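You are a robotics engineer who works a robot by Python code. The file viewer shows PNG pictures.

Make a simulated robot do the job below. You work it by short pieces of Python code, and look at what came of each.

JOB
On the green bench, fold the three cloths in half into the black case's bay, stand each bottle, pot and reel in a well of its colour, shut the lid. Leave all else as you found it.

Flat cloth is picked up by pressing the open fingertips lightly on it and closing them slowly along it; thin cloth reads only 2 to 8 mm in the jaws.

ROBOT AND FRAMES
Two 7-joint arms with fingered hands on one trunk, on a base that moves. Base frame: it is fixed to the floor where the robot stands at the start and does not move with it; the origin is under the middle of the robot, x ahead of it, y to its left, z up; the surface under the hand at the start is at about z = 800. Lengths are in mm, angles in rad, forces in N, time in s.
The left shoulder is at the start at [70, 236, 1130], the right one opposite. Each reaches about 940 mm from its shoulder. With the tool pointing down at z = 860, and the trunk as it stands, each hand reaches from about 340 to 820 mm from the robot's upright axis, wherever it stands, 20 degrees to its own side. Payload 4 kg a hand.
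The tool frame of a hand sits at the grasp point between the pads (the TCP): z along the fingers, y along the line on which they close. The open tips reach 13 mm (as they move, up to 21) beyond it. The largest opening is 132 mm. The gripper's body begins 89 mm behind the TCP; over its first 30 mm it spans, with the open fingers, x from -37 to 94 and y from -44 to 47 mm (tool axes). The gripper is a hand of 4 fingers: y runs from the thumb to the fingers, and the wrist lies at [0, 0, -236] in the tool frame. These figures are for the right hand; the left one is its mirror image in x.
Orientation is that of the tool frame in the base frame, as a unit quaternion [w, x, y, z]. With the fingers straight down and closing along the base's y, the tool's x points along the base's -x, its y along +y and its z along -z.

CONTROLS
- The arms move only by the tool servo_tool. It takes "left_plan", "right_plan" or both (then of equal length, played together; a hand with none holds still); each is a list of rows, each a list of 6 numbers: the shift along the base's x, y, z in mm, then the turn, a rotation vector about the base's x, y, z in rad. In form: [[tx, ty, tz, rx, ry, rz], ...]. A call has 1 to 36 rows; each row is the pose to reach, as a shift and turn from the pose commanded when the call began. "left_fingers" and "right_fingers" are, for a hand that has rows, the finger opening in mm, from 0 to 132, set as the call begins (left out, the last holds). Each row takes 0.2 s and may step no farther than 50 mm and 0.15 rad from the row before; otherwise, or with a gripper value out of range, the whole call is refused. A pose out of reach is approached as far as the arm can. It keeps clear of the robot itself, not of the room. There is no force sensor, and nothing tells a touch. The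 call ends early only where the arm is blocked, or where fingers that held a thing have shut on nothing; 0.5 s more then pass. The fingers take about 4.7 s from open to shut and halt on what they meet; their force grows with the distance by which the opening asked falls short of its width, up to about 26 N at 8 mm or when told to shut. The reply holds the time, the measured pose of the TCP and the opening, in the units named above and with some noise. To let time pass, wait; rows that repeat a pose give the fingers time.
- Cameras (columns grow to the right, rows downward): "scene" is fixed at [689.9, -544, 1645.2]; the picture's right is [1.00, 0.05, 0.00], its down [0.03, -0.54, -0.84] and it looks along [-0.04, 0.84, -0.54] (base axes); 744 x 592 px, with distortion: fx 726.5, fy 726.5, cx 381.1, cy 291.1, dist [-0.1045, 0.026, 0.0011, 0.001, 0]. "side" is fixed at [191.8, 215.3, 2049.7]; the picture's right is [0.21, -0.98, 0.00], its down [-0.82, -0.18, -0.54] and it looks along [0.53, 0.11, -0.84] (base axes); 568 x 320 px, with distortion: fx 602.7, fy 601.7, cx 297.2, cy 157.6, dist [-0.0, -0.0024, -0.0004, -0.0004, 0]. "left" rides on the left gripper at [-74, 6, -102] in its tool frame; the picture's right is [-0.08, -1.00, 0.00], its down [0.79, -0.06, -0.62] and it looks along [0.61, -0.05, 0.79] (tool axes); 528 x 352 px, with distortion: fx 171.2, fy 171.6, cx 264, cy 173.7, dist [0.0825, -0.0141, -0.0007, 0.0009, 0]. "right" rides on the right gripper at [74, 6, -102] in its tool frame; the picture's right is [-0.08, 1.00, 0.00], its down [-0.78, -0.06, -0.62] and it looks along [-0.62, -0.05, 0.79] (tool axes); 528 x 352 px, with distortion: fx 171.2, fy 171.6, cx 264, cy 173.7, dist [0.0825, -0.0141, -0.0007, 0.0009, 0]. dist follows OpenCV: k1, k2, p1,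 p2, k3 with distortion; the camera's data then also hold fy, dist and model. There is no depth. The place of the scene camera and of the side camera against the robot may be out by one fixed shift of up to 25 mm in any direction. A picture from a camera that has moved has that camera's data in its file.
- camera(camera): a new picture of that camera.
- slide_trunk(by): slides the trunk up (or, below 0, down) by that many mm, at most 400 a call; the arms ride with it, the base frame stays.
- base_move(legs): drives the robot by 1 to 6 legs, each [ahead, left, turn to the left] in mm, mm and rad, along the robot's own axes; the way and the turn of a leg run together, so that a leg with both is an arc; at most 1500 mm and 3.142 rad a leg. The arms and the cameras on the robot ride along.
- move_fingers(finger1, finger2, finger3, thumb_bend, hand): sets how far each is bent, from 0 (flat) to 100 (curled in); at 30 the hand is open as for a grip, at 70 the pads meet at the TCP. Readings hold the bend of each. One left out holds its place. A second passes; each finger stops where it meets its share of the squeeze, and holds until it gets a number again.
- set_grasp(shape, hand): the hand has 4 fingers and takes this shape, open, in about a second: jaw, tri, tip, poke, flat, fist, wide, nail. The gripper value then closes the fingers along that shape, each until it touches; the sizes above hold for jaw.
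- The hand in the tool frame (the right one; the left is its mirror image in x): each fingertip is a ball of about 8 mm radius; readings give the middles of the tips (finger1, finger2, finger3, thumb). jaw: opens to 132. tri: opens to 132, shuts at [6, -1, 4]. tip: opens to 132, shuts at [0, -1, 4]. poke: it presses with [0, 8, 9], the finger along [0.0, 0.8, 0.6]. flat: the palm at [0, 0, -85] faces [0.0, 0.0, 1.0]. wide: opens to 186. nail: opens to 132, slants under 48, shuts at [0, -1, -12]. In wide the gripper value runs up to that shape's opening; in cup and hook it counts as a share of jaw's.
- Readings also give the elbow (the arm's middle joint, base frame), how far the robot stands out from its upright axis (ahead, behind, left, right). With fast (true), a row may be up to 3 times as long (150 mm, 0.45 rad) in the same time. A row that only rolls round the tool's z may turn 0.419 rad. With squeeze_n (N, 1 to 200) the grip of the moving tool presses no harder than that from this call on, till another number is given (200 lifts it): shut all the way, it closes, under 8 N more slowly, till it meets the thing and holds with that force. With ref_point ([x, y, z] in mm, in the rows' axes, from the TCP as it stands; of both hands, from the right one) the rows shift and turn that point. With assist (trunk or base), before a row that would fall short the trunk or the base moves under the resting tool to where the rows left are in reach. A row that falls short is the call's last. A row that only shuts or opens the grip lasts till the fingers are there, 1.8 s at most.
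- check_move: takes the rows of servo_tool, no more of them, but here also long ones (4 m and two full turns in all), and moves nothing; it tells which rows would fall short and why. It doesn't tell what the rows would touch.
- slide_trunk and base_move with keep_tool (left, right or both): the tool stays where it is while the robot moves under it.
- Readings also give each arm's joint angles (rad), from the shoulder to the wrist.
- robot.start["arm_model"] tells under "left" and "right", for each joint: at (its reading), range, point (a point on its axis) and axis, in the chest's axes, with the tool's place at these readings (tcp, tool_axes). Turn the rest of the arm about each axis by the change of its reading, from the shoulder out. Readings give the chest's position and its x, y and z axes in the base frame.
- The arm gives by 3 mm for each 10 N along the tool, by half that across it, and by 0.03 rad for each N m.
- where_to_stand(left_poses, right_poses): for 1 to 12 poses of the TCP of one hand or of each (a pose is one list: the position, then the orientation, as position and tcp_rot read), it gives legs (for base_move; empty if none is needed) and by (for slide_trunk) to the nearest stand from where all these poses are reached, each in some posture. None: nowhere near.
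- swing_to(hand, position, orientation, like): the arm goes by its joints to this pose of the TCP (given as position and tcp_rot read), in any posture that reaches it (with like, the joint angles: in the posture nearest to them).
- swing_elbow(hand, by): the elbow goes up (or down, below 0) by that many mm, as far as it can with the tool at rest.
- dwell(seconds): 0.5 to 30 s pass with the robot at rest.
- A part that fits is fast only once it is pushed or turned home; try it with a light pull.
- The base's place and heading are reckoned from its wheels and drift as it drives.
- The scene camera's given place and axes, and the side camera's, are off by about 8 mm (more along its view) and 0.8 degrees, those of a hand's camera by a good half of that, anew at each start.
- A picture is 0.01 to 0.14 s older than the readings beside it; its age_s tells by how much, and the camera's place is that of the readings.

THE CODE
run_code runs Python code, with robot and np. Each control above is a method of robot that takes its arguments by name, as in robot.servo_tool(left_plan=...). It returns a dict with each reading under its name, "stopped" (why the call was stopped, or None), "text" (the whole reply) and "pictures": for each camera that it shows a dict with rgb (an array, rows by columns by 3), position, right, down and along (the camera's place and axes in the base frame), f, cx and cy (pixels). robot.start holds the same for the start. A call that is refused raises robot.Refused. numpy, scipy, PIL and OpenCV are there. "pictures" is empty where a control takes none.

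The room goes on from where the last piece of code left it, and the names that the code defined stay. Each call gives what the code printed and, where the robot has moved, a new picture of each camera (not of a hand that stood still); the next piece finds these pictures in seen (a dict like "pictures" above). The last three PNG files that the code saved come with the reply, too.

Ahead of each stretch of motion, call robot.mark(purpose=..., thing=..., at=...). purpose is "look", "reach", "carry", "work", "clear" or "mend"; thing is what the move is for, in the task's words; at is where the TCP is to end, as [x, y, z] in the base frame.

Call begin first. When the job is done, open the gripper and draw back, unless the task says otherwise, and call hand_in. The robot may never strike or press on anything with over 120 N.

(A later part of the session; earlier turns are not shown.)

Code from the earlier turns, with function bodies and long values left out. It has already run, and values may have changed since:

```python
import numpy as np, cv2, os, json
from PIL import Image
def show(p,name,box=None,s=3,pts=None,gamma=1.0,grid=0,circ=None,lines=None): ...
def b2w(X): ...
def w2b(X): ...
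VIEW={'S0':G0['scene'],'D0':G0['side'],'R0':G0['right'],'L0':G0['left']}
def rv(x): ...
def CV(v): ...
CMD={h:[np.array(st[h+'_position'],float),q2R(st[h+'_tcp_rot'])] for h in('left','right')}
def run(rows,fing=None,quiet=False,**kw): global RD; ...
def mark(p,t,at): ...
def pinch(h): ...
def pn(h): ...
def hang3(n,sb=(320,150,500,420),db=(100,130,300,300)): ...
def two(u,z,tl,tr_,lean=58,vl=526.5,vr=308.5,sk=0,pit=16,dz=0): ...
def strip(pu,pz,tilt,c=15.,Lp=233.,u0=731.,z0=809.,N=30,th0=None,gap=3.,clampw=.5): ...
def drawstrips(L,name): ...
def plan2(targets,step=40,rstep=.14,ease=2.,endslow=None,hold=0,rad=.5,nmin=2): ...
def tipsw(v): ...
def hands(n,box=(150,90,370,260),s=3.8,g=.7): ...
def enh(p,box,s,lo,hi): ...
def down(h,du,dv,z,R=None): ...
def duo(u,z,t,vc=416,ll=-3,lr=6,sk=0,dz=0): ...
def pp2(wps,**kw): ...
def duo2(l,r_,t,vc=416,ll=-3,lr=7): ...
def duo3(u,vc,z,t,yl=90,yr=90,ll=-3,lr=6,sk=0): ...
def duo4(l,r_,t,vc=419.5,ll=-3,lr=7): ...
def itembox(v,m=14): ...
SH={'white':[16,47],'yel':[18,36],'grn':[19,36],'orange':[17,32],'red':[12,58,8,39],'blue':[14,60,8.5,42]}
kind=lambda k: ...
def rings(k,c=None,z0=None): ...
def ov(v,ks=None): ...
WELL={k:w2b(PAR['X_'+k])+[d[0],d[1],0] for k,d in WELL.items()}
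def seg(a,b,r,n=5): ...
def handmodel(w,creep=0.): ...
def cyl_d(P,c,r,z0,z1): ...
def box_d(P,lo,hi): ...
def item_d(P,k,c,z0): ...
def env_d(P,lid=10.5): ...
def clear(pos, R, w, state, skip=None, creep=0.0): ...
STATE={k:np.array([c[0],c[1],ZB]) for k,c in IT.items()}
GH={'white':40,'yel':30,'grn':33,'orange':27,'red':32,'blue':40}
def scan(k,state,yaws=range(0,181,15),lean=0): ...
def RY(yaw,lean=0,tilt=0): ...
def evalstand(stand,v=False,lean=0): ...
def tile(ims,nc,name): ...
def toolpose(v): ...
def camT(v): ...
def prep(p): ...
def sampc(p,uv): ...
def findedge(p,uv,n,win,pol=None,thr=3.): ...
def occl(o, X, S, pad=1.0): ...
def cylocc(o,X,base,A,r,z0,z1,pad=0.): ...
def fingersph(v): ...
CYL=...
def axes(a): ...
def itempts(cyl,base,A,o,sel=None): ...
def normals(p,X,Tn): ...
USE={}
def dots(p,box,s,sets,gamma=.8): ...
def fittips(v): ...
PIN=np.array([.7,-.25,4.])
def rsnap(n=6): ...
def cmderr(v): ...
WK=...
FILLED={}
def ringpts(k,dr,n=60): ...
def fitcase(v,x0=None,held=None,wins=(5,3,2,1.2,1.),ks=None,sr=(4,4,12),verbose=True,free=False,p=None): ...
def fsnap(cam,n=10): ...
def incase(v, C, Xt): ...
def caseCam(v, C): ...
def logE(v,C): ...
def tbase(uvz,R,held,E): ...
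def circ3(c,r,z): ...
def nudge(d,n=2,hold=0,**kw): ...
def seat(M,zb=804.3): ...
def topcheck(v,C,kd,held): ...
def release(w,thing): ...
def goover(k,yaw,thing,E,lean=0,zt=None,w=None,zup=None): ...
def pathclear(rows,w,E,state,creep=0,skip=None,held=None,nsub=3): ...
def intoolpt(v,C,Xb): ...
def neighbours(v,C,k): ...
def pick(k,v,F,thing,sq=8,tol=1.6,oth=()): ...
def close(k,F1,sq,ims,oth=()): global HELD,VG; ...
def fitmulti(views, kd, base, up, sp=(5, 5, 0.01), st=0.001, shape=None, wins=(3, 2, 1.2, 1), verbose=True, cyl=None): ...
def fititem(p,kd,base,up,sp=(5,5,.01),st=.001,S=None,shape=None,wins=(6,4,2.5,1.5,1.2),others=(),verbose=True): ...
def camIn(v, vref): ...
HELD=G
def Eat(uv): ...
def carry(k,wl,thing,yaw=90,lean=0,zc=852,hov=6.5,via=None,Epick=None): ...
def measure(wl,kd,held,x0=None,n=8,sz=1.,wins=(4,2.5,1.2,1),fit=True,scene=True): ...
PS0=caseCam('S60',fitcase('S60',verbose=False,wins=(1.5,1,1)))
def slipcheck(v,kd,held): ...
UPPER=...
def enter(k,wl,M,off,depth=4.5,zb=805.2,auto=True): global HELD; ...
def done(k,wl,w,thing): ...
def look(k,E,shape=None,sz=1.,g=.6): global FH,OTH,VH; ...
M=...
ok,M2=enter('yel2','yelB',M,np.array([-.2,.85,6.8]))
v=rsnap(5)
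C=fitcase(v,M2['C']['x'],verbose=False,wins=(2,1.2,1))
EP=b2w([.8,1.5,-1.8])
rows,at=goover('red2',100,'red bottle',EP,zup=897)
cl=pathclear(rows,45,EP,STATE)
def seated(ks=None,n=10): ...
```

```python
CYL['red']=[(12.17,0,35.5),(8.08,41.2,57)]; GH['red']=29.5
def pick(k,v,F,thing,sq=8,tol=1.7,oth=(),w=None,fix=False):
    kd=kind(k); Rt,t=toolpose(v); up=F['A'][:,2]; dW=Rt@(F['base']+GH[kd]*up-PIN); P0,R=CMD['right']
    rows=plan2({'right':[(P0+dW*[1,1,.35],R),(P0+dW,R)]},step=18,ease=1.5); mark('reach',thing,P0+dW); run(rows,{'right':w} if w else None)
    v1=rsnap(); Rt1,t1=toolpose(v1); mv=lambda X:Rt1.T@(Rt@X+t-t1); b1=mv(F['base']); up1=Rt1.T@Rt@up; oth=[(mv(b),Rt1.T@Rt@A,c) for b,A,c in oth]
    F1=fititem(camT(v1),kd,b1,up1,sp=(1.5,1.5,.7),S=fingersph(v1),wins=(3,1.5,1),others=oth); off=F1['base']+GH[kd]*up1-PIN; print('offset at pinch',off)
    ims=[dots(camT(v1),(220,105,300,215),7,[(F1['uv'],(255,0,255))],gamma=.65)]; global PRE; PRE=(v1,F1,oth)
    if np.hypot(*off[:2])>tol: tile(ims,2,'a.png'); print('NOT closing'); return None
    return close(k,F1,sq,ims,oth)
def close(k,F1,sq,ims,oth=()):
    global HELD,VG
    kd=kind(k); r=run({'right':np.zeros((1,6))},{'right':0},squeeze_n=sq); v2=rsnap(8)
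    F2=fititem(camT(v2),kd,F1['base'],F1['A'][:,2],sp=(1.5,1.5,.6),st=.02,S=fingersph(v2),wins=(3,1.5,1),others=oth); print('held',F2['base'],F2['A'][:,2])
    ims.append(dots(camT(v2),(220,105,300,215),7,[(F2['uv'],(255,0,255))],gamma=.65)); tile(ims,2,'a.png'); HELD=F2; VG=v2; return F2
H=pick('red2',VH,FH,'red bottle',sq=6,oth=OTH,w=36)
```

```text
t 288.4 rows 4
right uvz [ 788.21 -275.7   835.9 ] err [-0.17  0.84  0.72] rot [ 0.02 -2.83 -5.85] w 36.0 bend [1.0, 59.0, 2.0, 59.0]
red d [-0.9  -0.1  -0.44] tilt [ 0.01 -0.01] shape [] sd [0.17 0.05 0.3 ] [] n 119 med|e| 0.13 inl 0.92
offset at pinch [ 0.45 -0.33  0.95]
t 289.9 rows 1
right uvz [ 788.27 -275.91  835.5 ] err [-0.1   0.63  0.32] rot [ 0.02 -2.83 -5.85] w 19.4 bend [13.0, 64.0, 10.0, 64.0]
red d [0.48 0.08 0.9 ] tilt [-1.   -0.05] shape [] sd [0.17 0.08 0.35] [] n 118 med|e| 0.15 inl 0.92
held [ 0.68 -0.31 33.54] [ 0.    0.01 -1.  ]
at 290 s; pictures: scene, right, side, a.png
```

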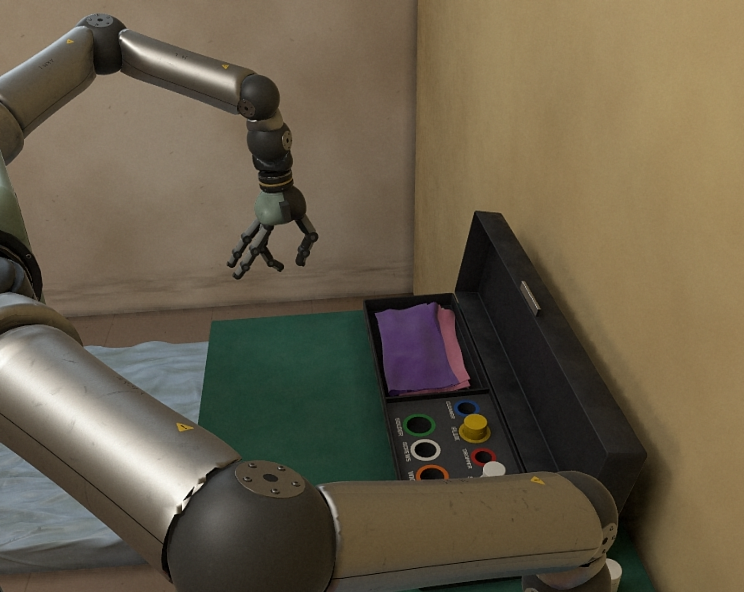

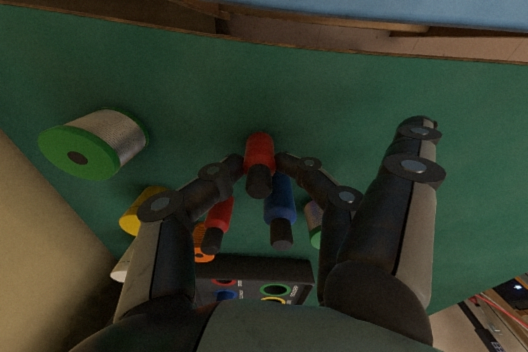

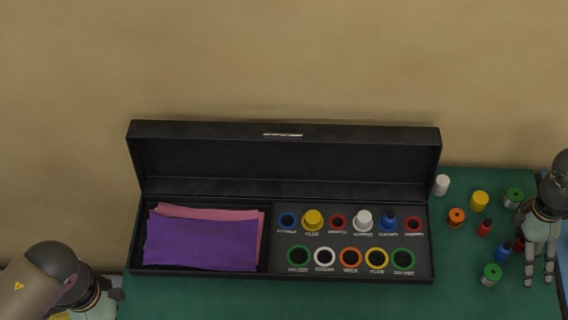

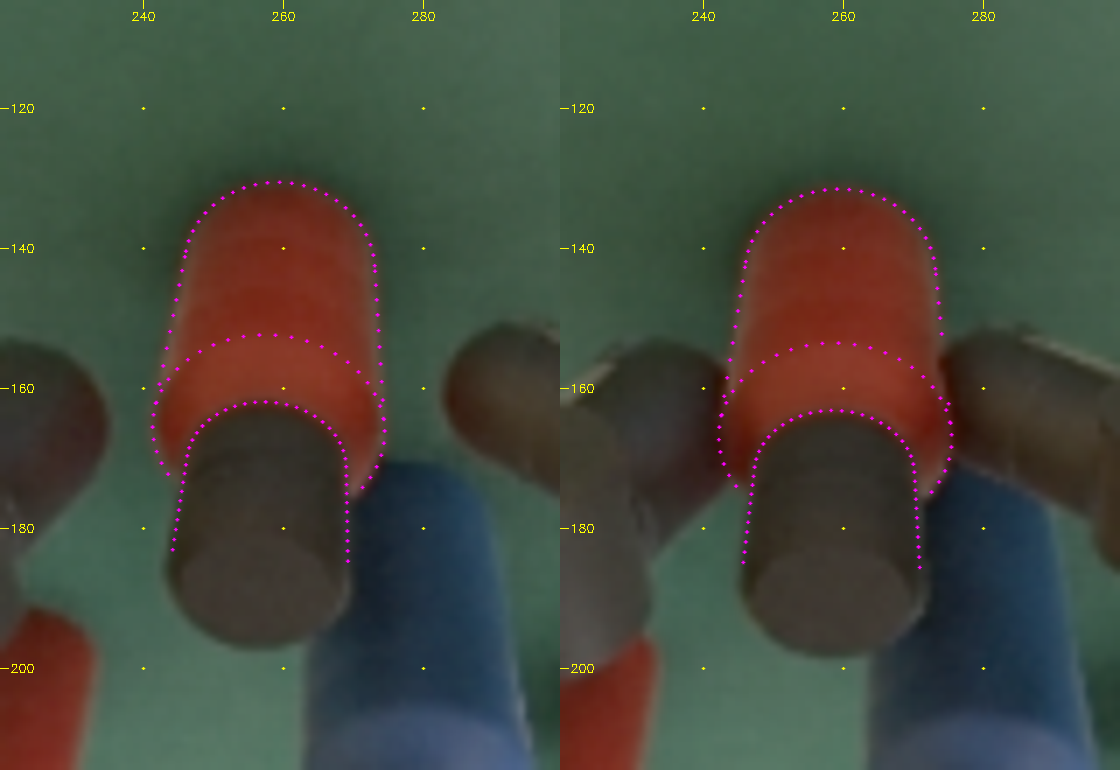

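```python
def docarry(k,wl,thing,minc=4,**kw):
    global M
    rows,at,cl=carry(k,wl,thing,**kw)
    if min(d for k_,(d,_) in cl.items())>minc:
        mark('carry',thing,at); r=run(rows); print(r['right_joint angles'])
        M=measure(wl,kind(k),HELD); tile(M['ims'],2,'a.png')
    else: print('not moved')
docarry('red2','redB','red bottle',zc=878)
```

```text
clear [('held-foam', (6.5, 11)), ('held-blue1', (15.4, 3)), ('held-rim', (17.2, 11)), ('rim', (17.7, 11)), ('blue1', (19.1, 0)), ('lid', (21.2, 8))]
t 293.4 rows 12
right uvz [826.93 -47.86 863.9 ] err [0.12 0.97 0.61] rot [ 1.07 -4.34 -3.78] w 19.2 bend [22.0, 64.0, 27.0, 64.0]
[1.658, 0.833, -2.032, 1.339, -1.19, 0.141, -0.634]
R87 E [ 0.45  4.05 -1.59] servo [ 0.17 -0.08  0.39] case [ 1.36 -1.99  2.13] [1.34 4.35 0.2 ] n 280 | as gripped [ 0.43 -0.08  6.05]
red d [ 0.09  0.34 -0.41] tilt [0.29 0.13] shape [] sd [0.2  0.09 0.44] [] n 115 med|e| 0.16 inl 0.91
   hand fit [0.09 0.01 5.63] lean deg [-0.85 -0.08]
   scene - hand [0.22 0.07 0.  ] n 38 med 0.10
at 293 s; pictures: scene, right, side, a.png
```

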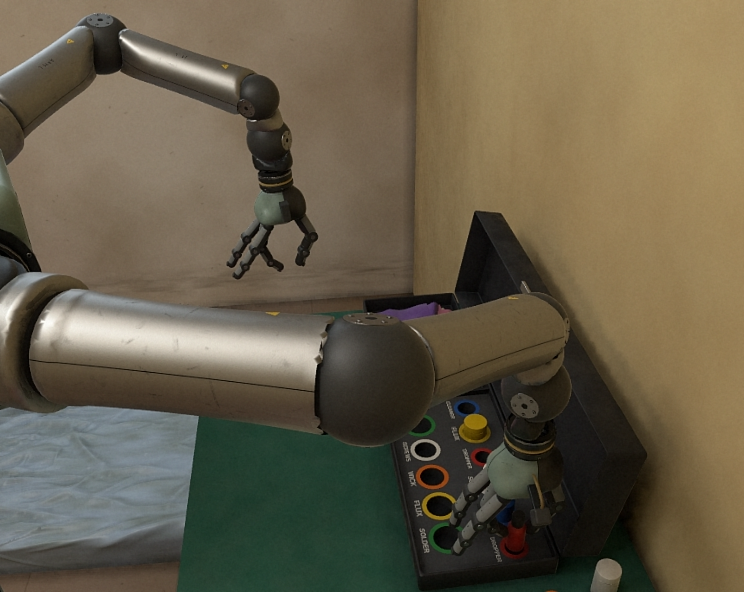

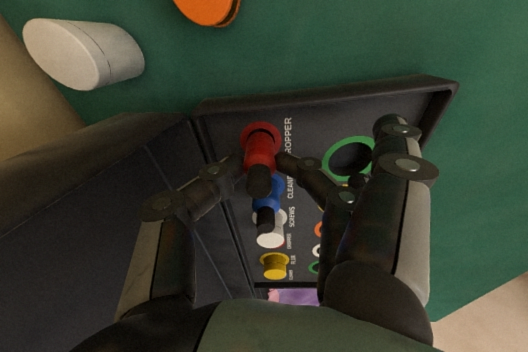

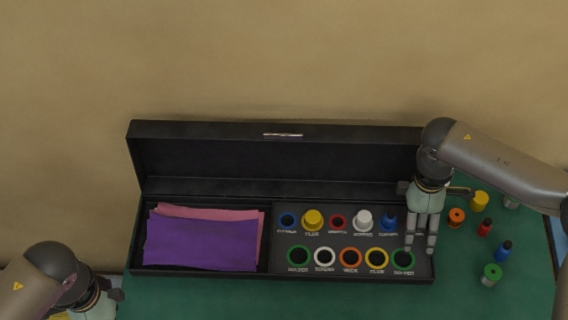

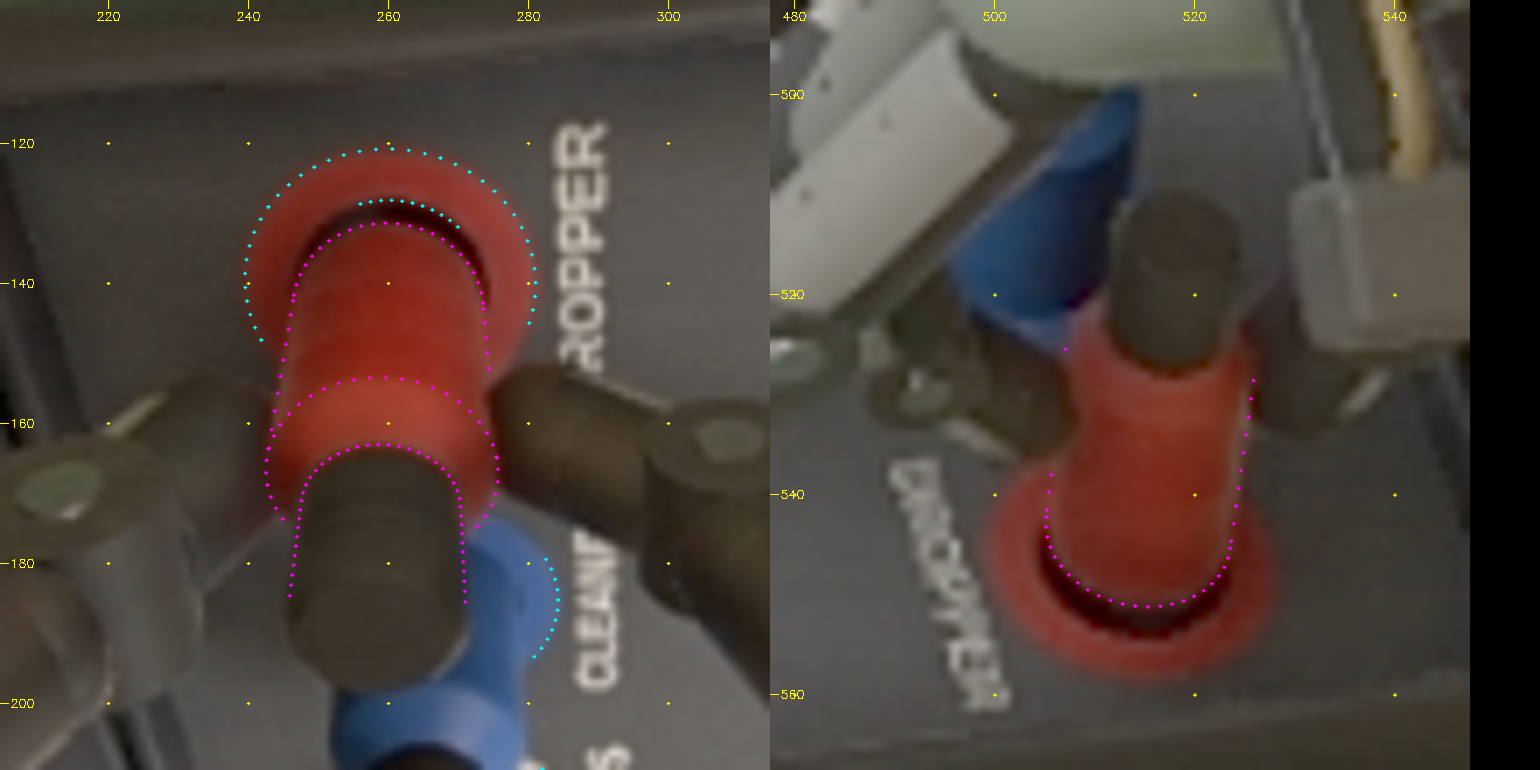

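```python
ok,M2=enter('red2','redB',M,np.array([-.1,0,5.7]),zb=805.7)
st_=dict(STATE); st_.pop('red2'); scan('grn2',st_,range(80,131,10))
```

```text
t 294.5 rows 3
right uvz [826.36 -48.89 854.2 ] err [-0.55 -0.05  1.11] rot [ 2.59 -3.05 -3.78] w 19.2 bend [22.0, 64.0, 27.0, 64.0]
R88 E [ 0.18  2.59 -0.91] servo [-0.35 -1.04  1.08] case [ 1.12 -1.47  2.14] [ 2.41  5.12 -0.38] n 214 | as gripped [-0.07 -1.47 -3.88]
   top moved in hand [ 0.39 -0.07 -0.  ] med 0.27
t 296.1 rows 3
right uvz [826.09 -47.42 841.9 ] err [-0.85  0.68  1.34] rot [ 1.07 -4.34 -3.78] w 19.4 bend [22.0, 64.0, 27.0, 64.0]
R89 E [-0.1   3.35 -0.83] servo [-0.57 -0.4   1.21] case [ 1.27 -1.62  2.19] [ 2.53  3.5  -0.49] n 174 | as gripped [ -0.35   0.03 -16.33]
   top moved in hand [-0.49 -0.27 -0.  ] med 0.13
OK
grn2
   80:   6 blue1 |  9 blue1 
   90:  11 blue1 | 14 blue1 
   100:  18 blue1 | 19 blue1 
   110:  24 blue1 | 25 blue1 
   120:  31 blue1 | 30 blue1 
   130:  37 blue1 | 36 blue1
at 296 s; pictures: scene, right, side, b.png
```

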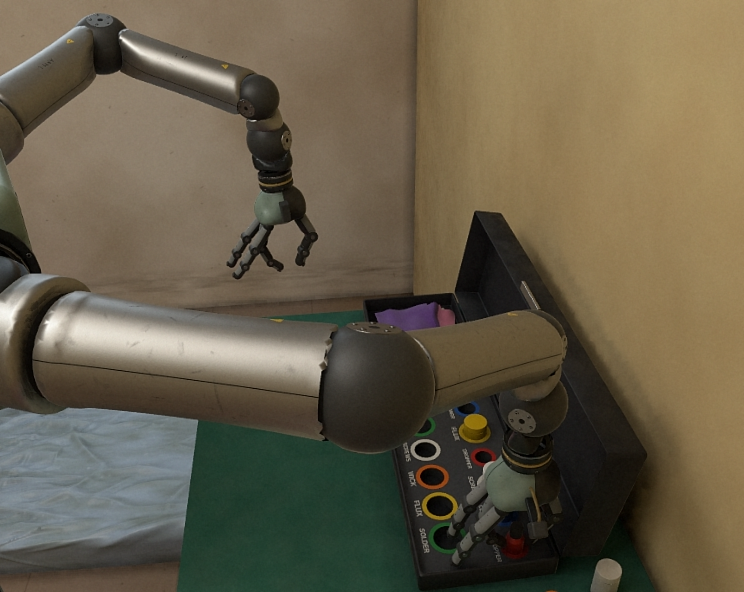

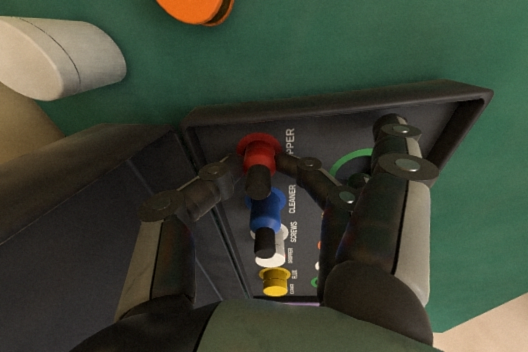

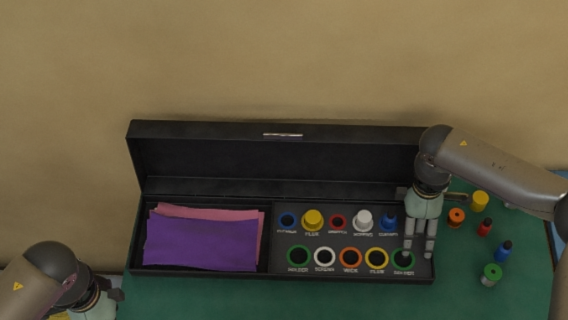

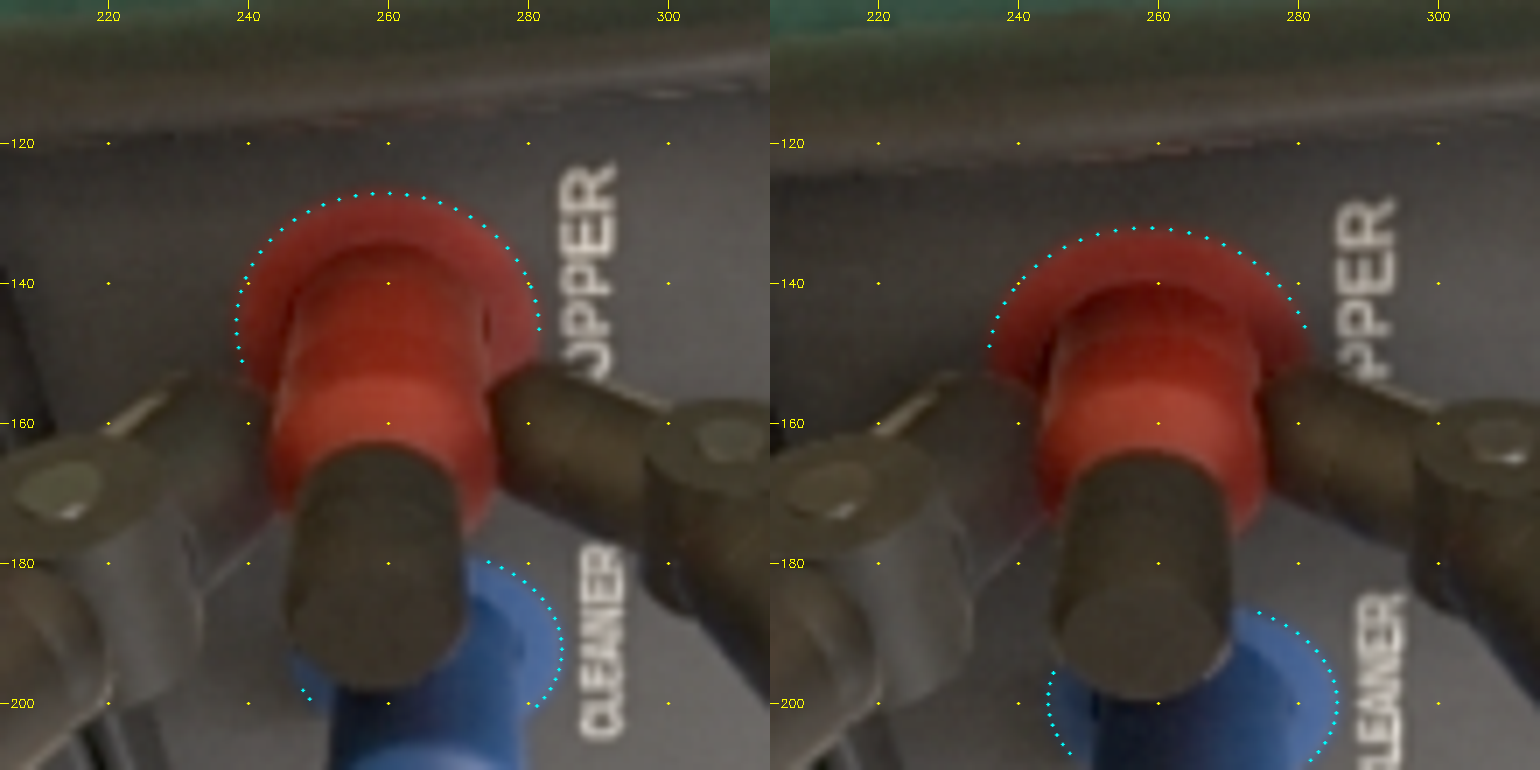

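```python
done('red2','redB',36,'red bottle')
EP=b2w([.3,2.,-1.8]); CYL['grn']=[(19.1,0,3),(17,3,39.5),(19.1,39.5,42.5)]; USE['grn']={(0,'bot'),(1,'side'),(2,'top'),(2,'bot')}
rows,at=goover('grn2',103,'green reel',EP,zup=885); cl=pathclear(rows,46,EP,STATE)
if min(d for k_,(d,_) in cl.items() if k_!='red2')>4:
    mark('reach','green reel',at); run(rows,{'right':50}); F=look('grn2',EP,shape=[([(0,0),(2,0)],.1),([(1,0)],1.5),([(2,1),(1,2)],2),([(2,2)],2)])
```

```text
t 297.8 rows 1
right uvz [826.52 -47.9  840.5 ] err [-0.42  0.2  -0.06] rot [ 2.59 -3.05 -3.78] w 34.8 bend [1.0, 59.0, 3.0, 59.0]
clear [('rim', (5.4, 0)), ('foam', (6.5, 0)), ('lid', (9.4, 0)), ('grn2', (10.1, 8)), ('red2', (10.7, 0)), ('blue1', (23.8, 8))]
t 300.7 rows 9
right uvz [ 713.94 -203.25  863.5 ] err [-0.14  0.22  0.7 ] rot [ 4.29 -1.28 -0.52] w 49.2 bend [1.0, 55.0, 2.0, 55.0]
grn d [ 0.23 -0.06  0.  ] tilt [-0.01 -0.  ] shape [] sd [0.09 0.09 0.01] [] n 102 med|e| 0.34 inl 0.66
grn d [-0.24  0.46  0.52] tilt [ 0.   -0.01] shape [ 0.05  0.77  0.59 -1.04] sd [0.37 0.1  0.83] [0.09 0.15 0.73 0.73] n 97 med|e| 0.30 inl 0.66
R90 expected [ 1.1   0.01 62.3 ] found [ 1.11  0.41 61.77] [[19.15, 0.0, 3.0], [17.77, 3.0, 40.09], [19.15, 40.09, 41.46]]
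at 301 s; pictures: scene, right, side, a.png
```

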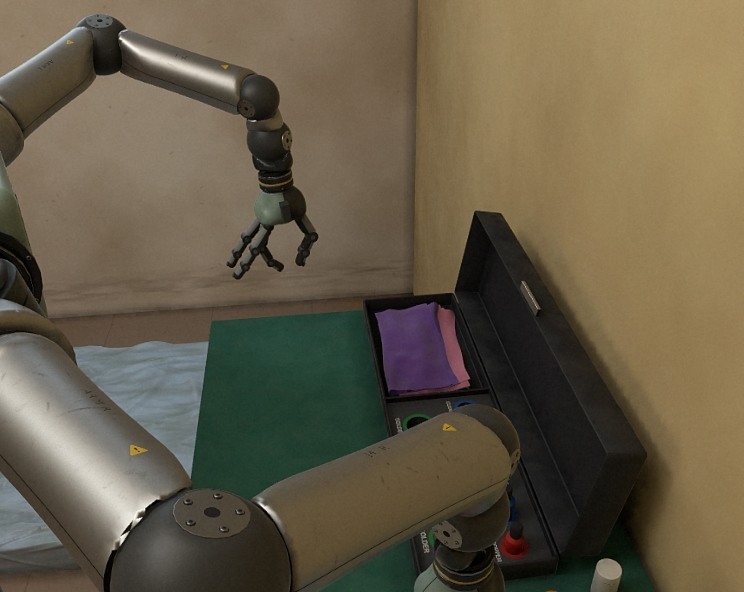

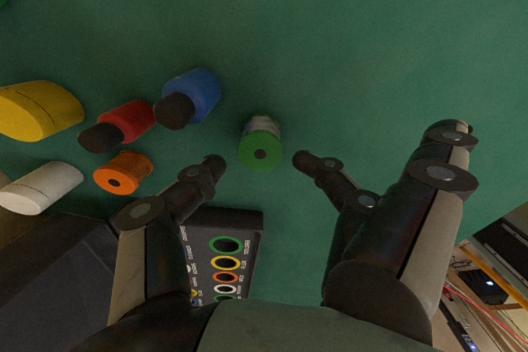

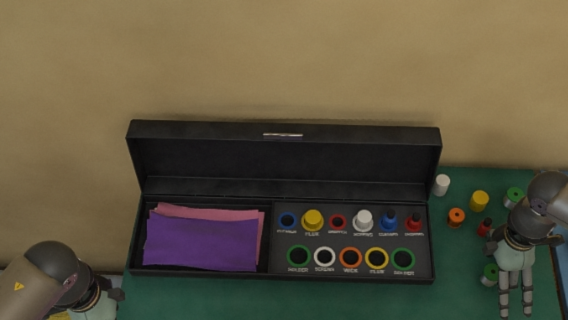

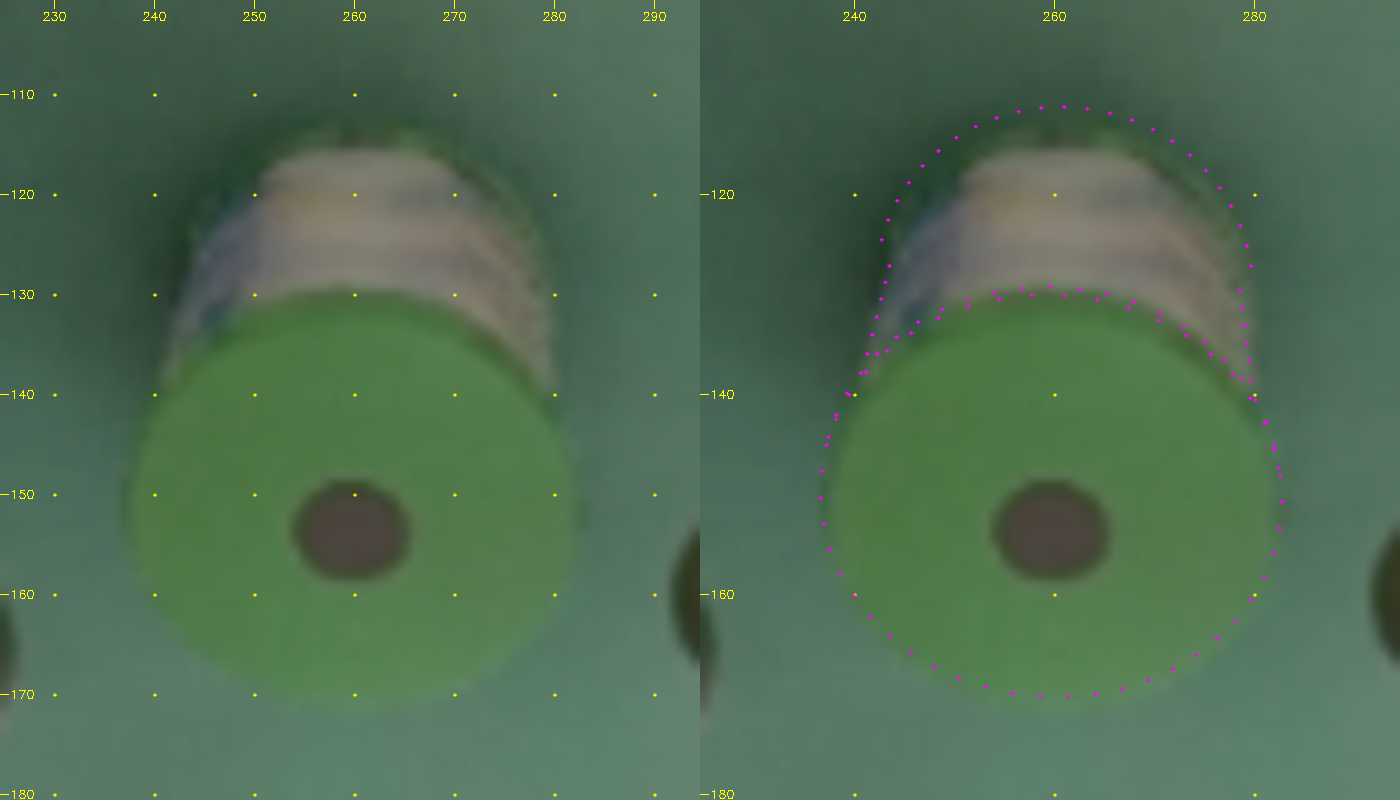

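```python
def itempts(cyl,base,A,o,sel=None):
    oc=(o-base)@A; ph=np.arctan2(oc[1],oc[0]); X=[];Tn=[];tag=[]
    for i,(r,z0,z1) in enumerate(cyl):
        al=np.arccos(min(.999,r/np.hypot(*oc[:2]))); a0=np.linspace(-np.pi,np.pi,48,endpoint=False)
        a=ph+a0; X+=list(np.c_[r*np.cos(a),r*np.sin(a),0*a+z1]); Tn+=list(np.c_[-np.sin(a),np.cos(a),0*a]); tag+=[(i,'topf' if (len(cyl)>2 and i==2 and abs(q)>1.5) else 'top') for q in a0]
        a=ph+np.linspace(-al,al,24); X+=list(np.c_[r*np.cos(a),r*np.sin(a),0*a+z0]); Tn+=list(np.c_[-np.sin(a),np.cos(a),0*a]); tag+=[(i,'bot')]*24
        if z1-z0>6:
            for sg in(-1,1):
                zz=np.linspace(z0+1.5,z1-1.5,10); X+=[[r*np.cos(ph+sg*al),r*np.sin(ph+sg*al),z] for z in zz]; Tn+=[[0,0,1]]*10; tag+=[(i,'side')]*10
    return base+np.array(X)@A.T,np.array(Tn)@A.T,tag
CYL['grn']=[(19.1,0,3),(17.5,3,39.5),(19.1,39.5,42.5),(5,42.5,42.5)]; USE['grn']={(1,'bot'),(1,'side'),(2,'topf'),(2,'bot'),(3,'top')}; UPPER['grn']={(2,'topf'),(2,'bot'),(3,'top')}
shR=[([(0,0),(2,0)],.15),([(1,0)],1.5),([(2,1),(1,2)],2),([(2,2),(3,1),(3,2)],.7),([(3,0)],1),([(1,1),(0,2)],.5)]
p=camT(VH); up=FH['A'][:,2]
F=fititem(p,'grn',[-.2,.4,62.3],up,sp=(2,2,.7),S=fingersph(VH),shape=shR,wins=(2,1.2,1)); print(F['base'],F['cyl'].round(2).tolist())
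box=(225,100,295,180); ims=[dots(p,box,10,[(F['uv'],(255,0,255))],gamma=.6)]
ims.append(show(VIEW['R85'],None,(30,100,160,190),7,gamma=.6)); tile(ims,2,'a.png')
```

```text
grn d [ 0.8  -0.14 -0.35] tilt [ 0.01 -0.01] shape [-0.08  0.82 -3.65 -0.56 -0.02  0.34] sd [0.37 0.08 0.63] [0.11 0.14 0.58 0.41 0.05 0.43] n 133 med|e| 0.12 inl 0.91
[-1.    0.27 62.66] [[19.02, 0.0, 3.34], [18.32, 3.34, 35.85], [19.02, 35.85, 41.94], [4.98, 41.94, 41.94]]
at 301 s; pictures: a.png
```

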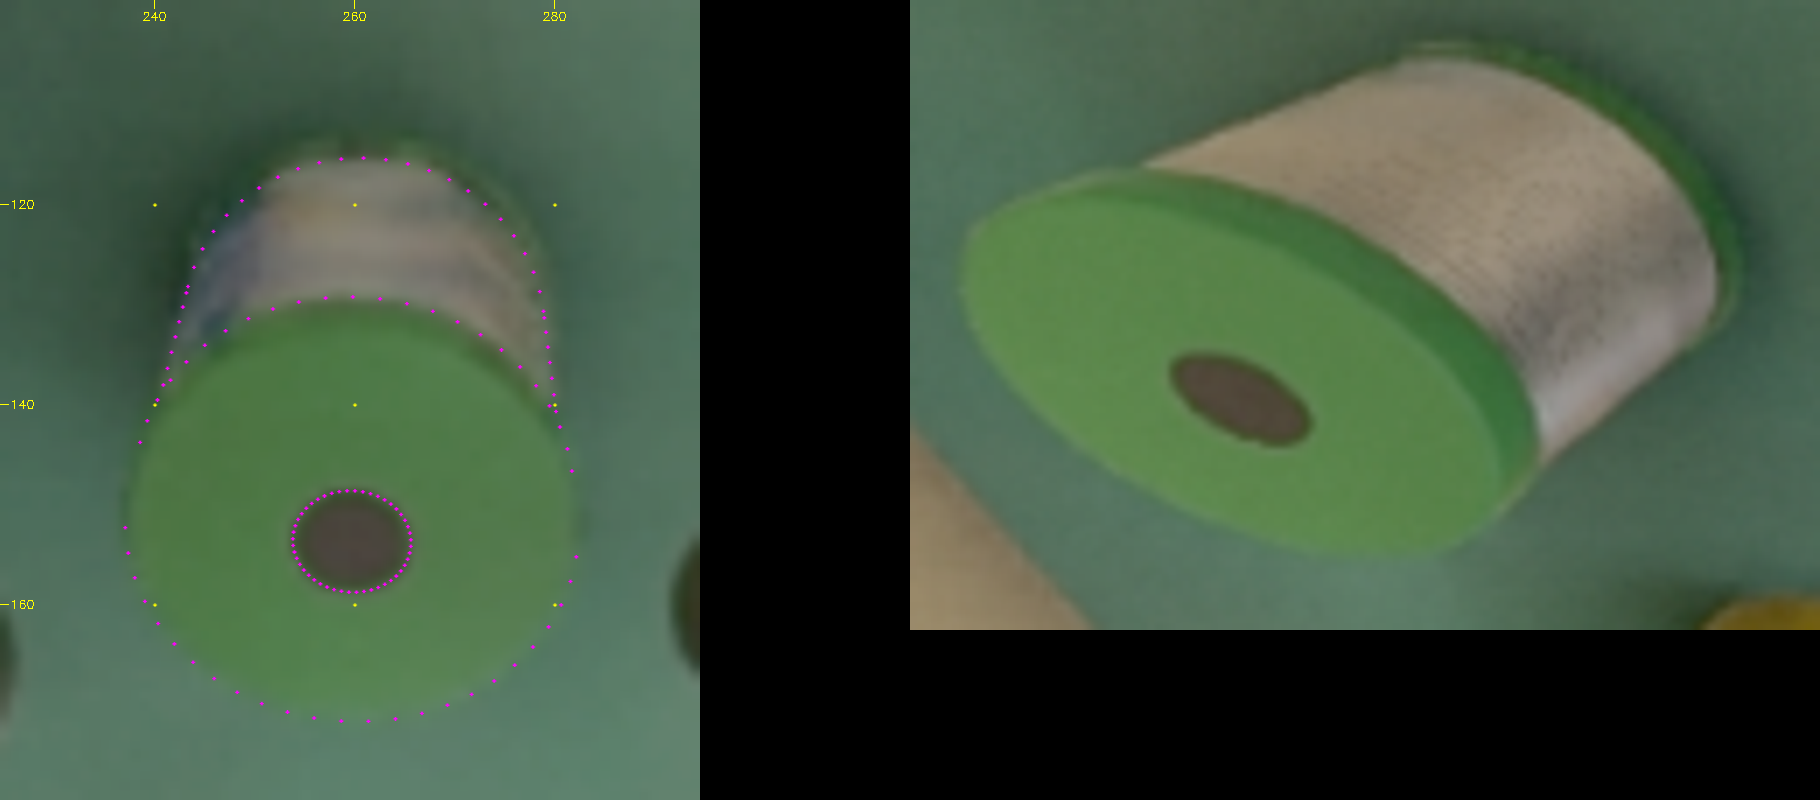

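```python
v='R85'; Rt,t=toolpose(v); b0=Rt.T@(b2w(STATE['grn1'])-(VIEW[v]['tcp']+b2w([.6,2.6,-1.8]))); u85=Rt.T@rv(b2w([1,3.5,0])*1e-3)@[0,0,1]
CYL['grn']=[(19.05,0,4),(18.1,4,37.5),(19.05,37.5,42),(5,42,42)]
allu={(0,'bot'),(1,'bot'),(1,'side'),(2,'topf'),(2,'top'),(2,'bot'),(3,'top')}
shR=[([(0,0),(2,0)],.1),([(1,0)],1),([(2,1),(1,2)],2),([(2,2),(3,1),(3,2)],2),([(3,0)],.5),([(1,1),(0,2)],2)]
G=fitmulti([dict(p=camT(v),use=allu)],'grn',b0,u85,sp=(4,4,.7),wins=(5,3,2)); G=fitmulti([dict(p=camT(v),use=allu)],'grn',G['base'],u85,sp=(4,4,.7),shape=shR,wins=(2,1.2,1)); print(b0,G['base'],G['cyl'].round(2).tolist())
G2=fitmulti([dict(p=p,S=fingersph(VH))],'grn',F['base'],up,sp=(2,2,1),cyl=G['cyl'],wins=(2,1.2,1)); print(G2['base'])
tile([dots(camT(v),(30,100,160,190),7,[(G['uv'],(255,0,255))],gamma=.6),dots(p,box,8,[(G2['uv'],(255,0,255))],gamma=.6)],2,'b.png')
if np.linalg.norm(G2['base']-F['base'])<2.5:
    CYL['grn']=[tuple(c) for c in G['cyl']]; GH['grn']=30.5; H=pick('grn2',VH,G2,'green reel',sq=8,oth=OTH)
```

```text
grn d [ 0.32 -0.08 -0.37] tilt [ 0.01 -0.04] shape [] sd [0.07 0.14 0.13] [] n 186 med|e| 0.30 inl 0.76
grn d [ 0.13 -0.35 -0.04] tilt [ 0.01 -0.04] shape [ 0.    0.04 -1.47 -0.09 -0.02 -0.41] sd [0.21 0.47 0.54] [0.08 0.08 0.24 0.26 0.04 0.26] n 178 med|e| 0.15 inl 0.90
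[  20.84 -112.23   34.91] [  20.4  -112.66   35.33] [[19.05, 0.0, 3.59], [18.14, 3.59, 36.03], [19.05, 36.03, 41.91], [4.98, 41.91, 41.91]]
grn d [-0.39  0.03  0.6 ] tilt [0.01 0.01] shape [] sd [0.16 0.06 0.31] [] n 133 med|e| 0.13 inl 0.91
[-0.61  0.29 62.05]
t 301.8 rows 4
right uvz [ 713.1  -201.59  835.7 ] err [-0.43  0.34  0.44] rot [ 5.66  0.18 -0.52] w 49.2 bend [1.0, 55.0, 2.0, 55.0]
grn d [-0.42  0.49 -0.21] tilt [-0.01  0.  ] shape [] sd [0.13 0.05 0.2 ] [] n 132 med|e| 0.12 inl 0.89
offset at pinch [ 0.28  0.27 -0.  ]
t 303.3 rows 1
right uvz [ 713.01 -201.47  835.7 ] err [-0.51  0.45  0.44] rot [ 5.75 -2.65 -0.52] w 32.4 bend [8.0, 60.0, 12.0, 60.0]
grn d [-0.12 -0.47  0.26] tilt [-0.01  0.1 ] shape [] sd [0.13 0.09 0.22] [] n 132 med|e| 0.16 inl 0.92
held [ 1.26 -0.26 34.24] [-0.01 -0.01 -1.  ]
at 303 s; pictures: scene, right, side, b.png, a.png
```

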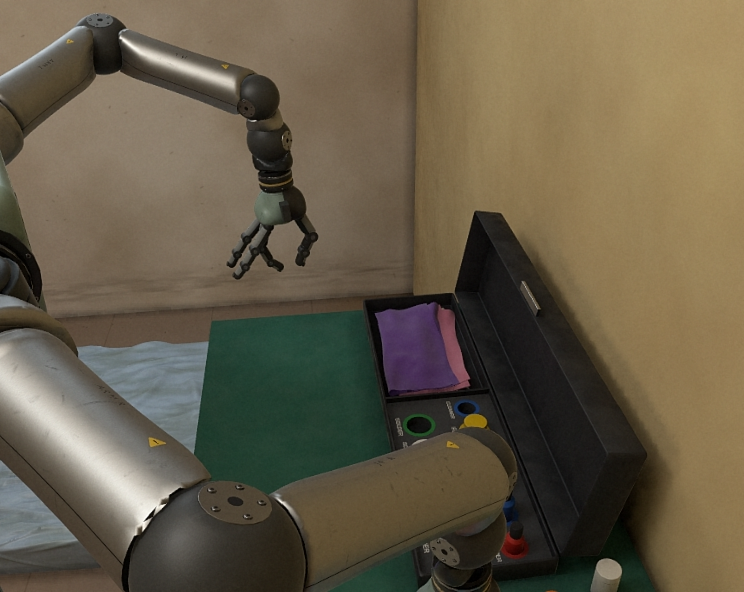

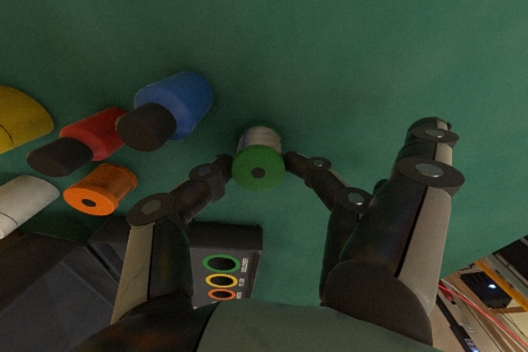

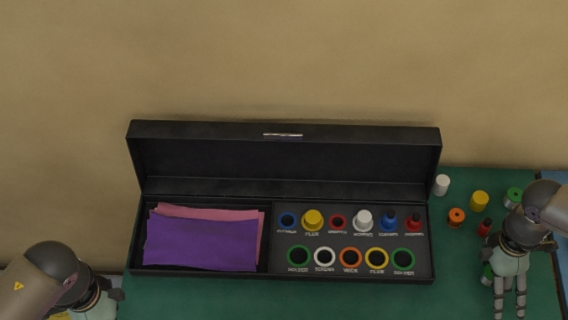

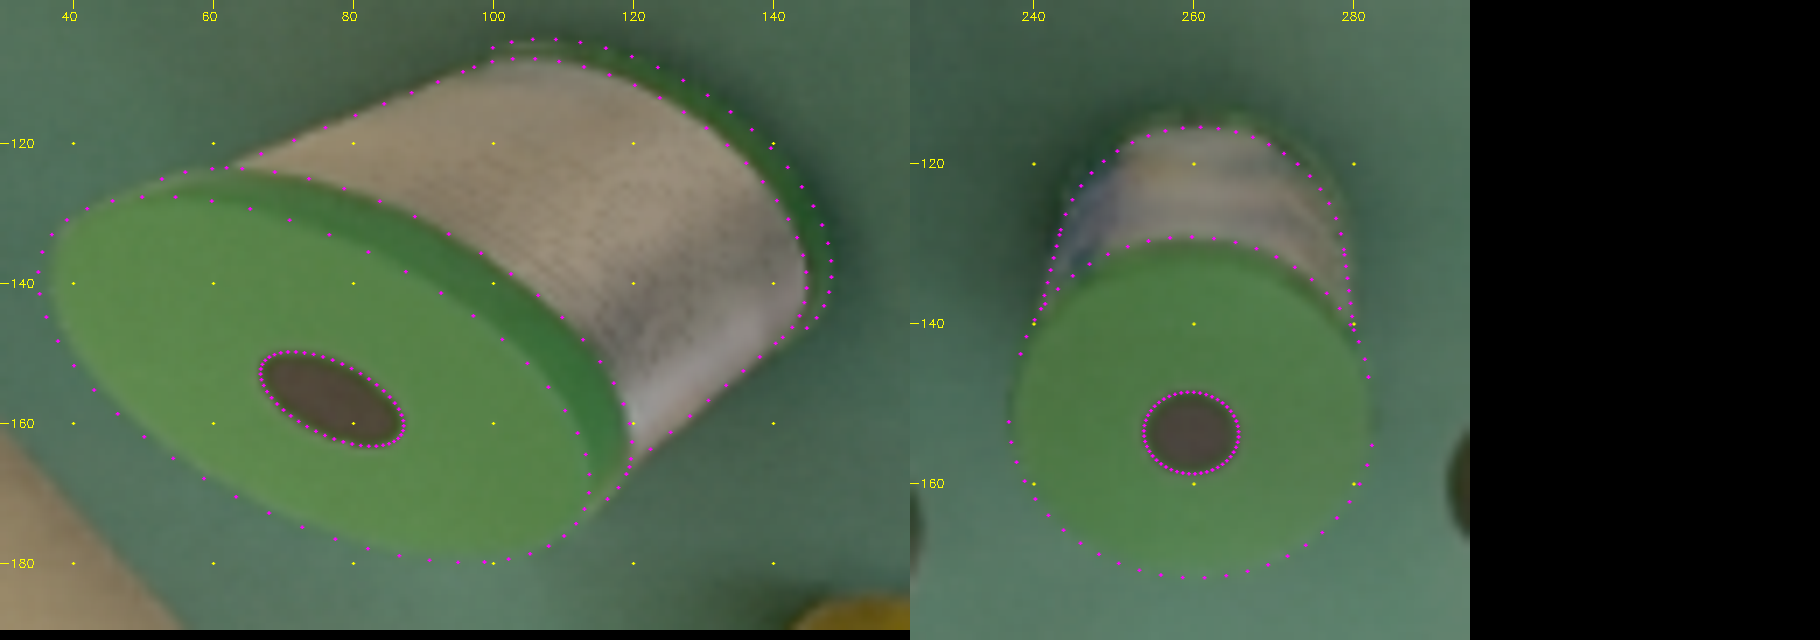

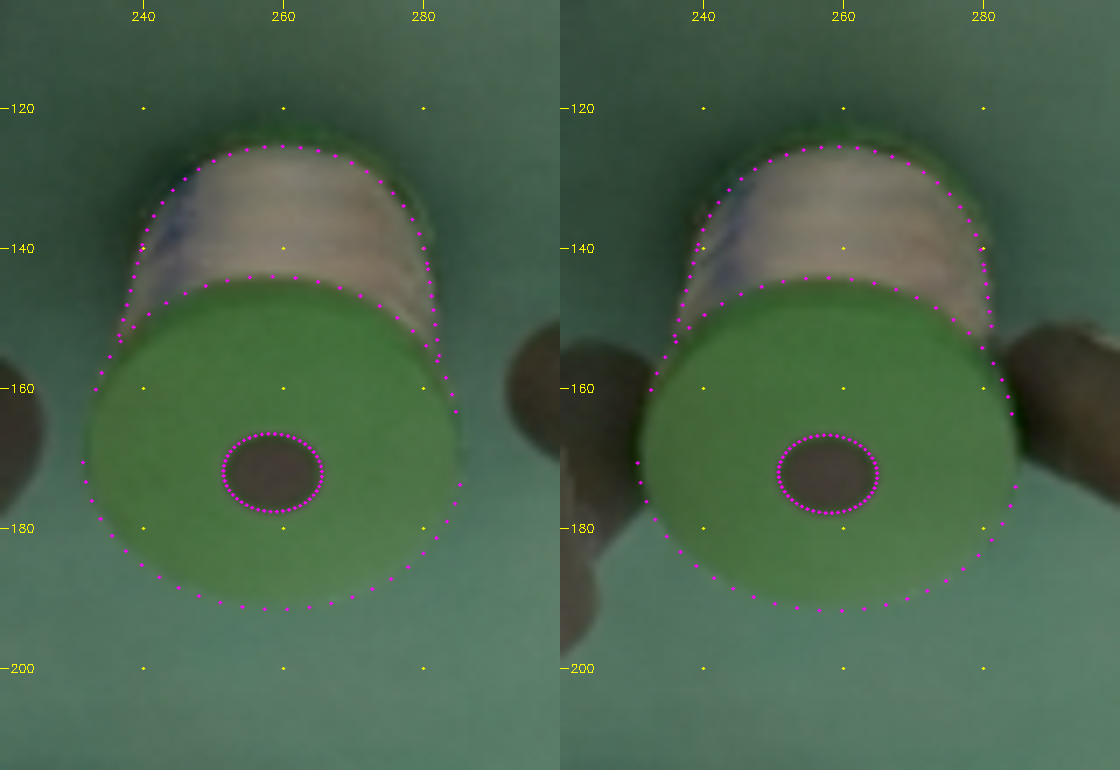

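```python
st_=dict(STATE); st_.pop('grn2'); print(sorted(clear(w2b(tbase([*WELL['grB'][:2],805],RY(90),HELD,0)[0]),RY(90),48,st_,creep=1).items(),key=lambda kv:kv[1])[:4])
docarry('grn2','grB','green reel',zc=848)
```

```text
[('rim', 2.276278150779925), ('foam', 3.7410166679026133), ('blue2', 23.10698710966232), ('bench', 26.241016667902613)]
clear [('held-foam', (6.4, 8)), ('held-rim', (19.4, 6)), ('rim', (22.7, 8)), ('bench', (24.4, 0)), ('blue1', (24.5, 0)), ('foam', (27.3, 8))]
t 305.5 rows 9
right uvz [742.29 -19.61 864.6 ] err [-0.36  1.26  0.57] rot [5.87 2.36 3.38] w 32.9 bend [16.0, 60.0, 25.0, 60.0]
[1.676, 0.918, -2.009, 1.705, -1.203, 0.016, -0.384]
R93 E [-0.33  3.97 -0.79] servo [-0.32  0.2   0.46] case [ 1.7  -1.56  1.41] [2.94 2.94 0.74] n 703 | as gripped [-0.38  0.35  6.82]
grn d [ 0.25 -0.08 -0.2 ] tilt [-0.82 -0.12] shape [] sd [0.13 0.1  0.18] [] n 130 med|e| 0.15 inl 0.96
   hand fit [-0.3   0.61  6.62] lean deg [-0.58  0.03]
   scene - hand [-0.23  0.59 -0.  ] n 34 med 0.26
at 306 s; pictures: scene, right, side, a.png
```

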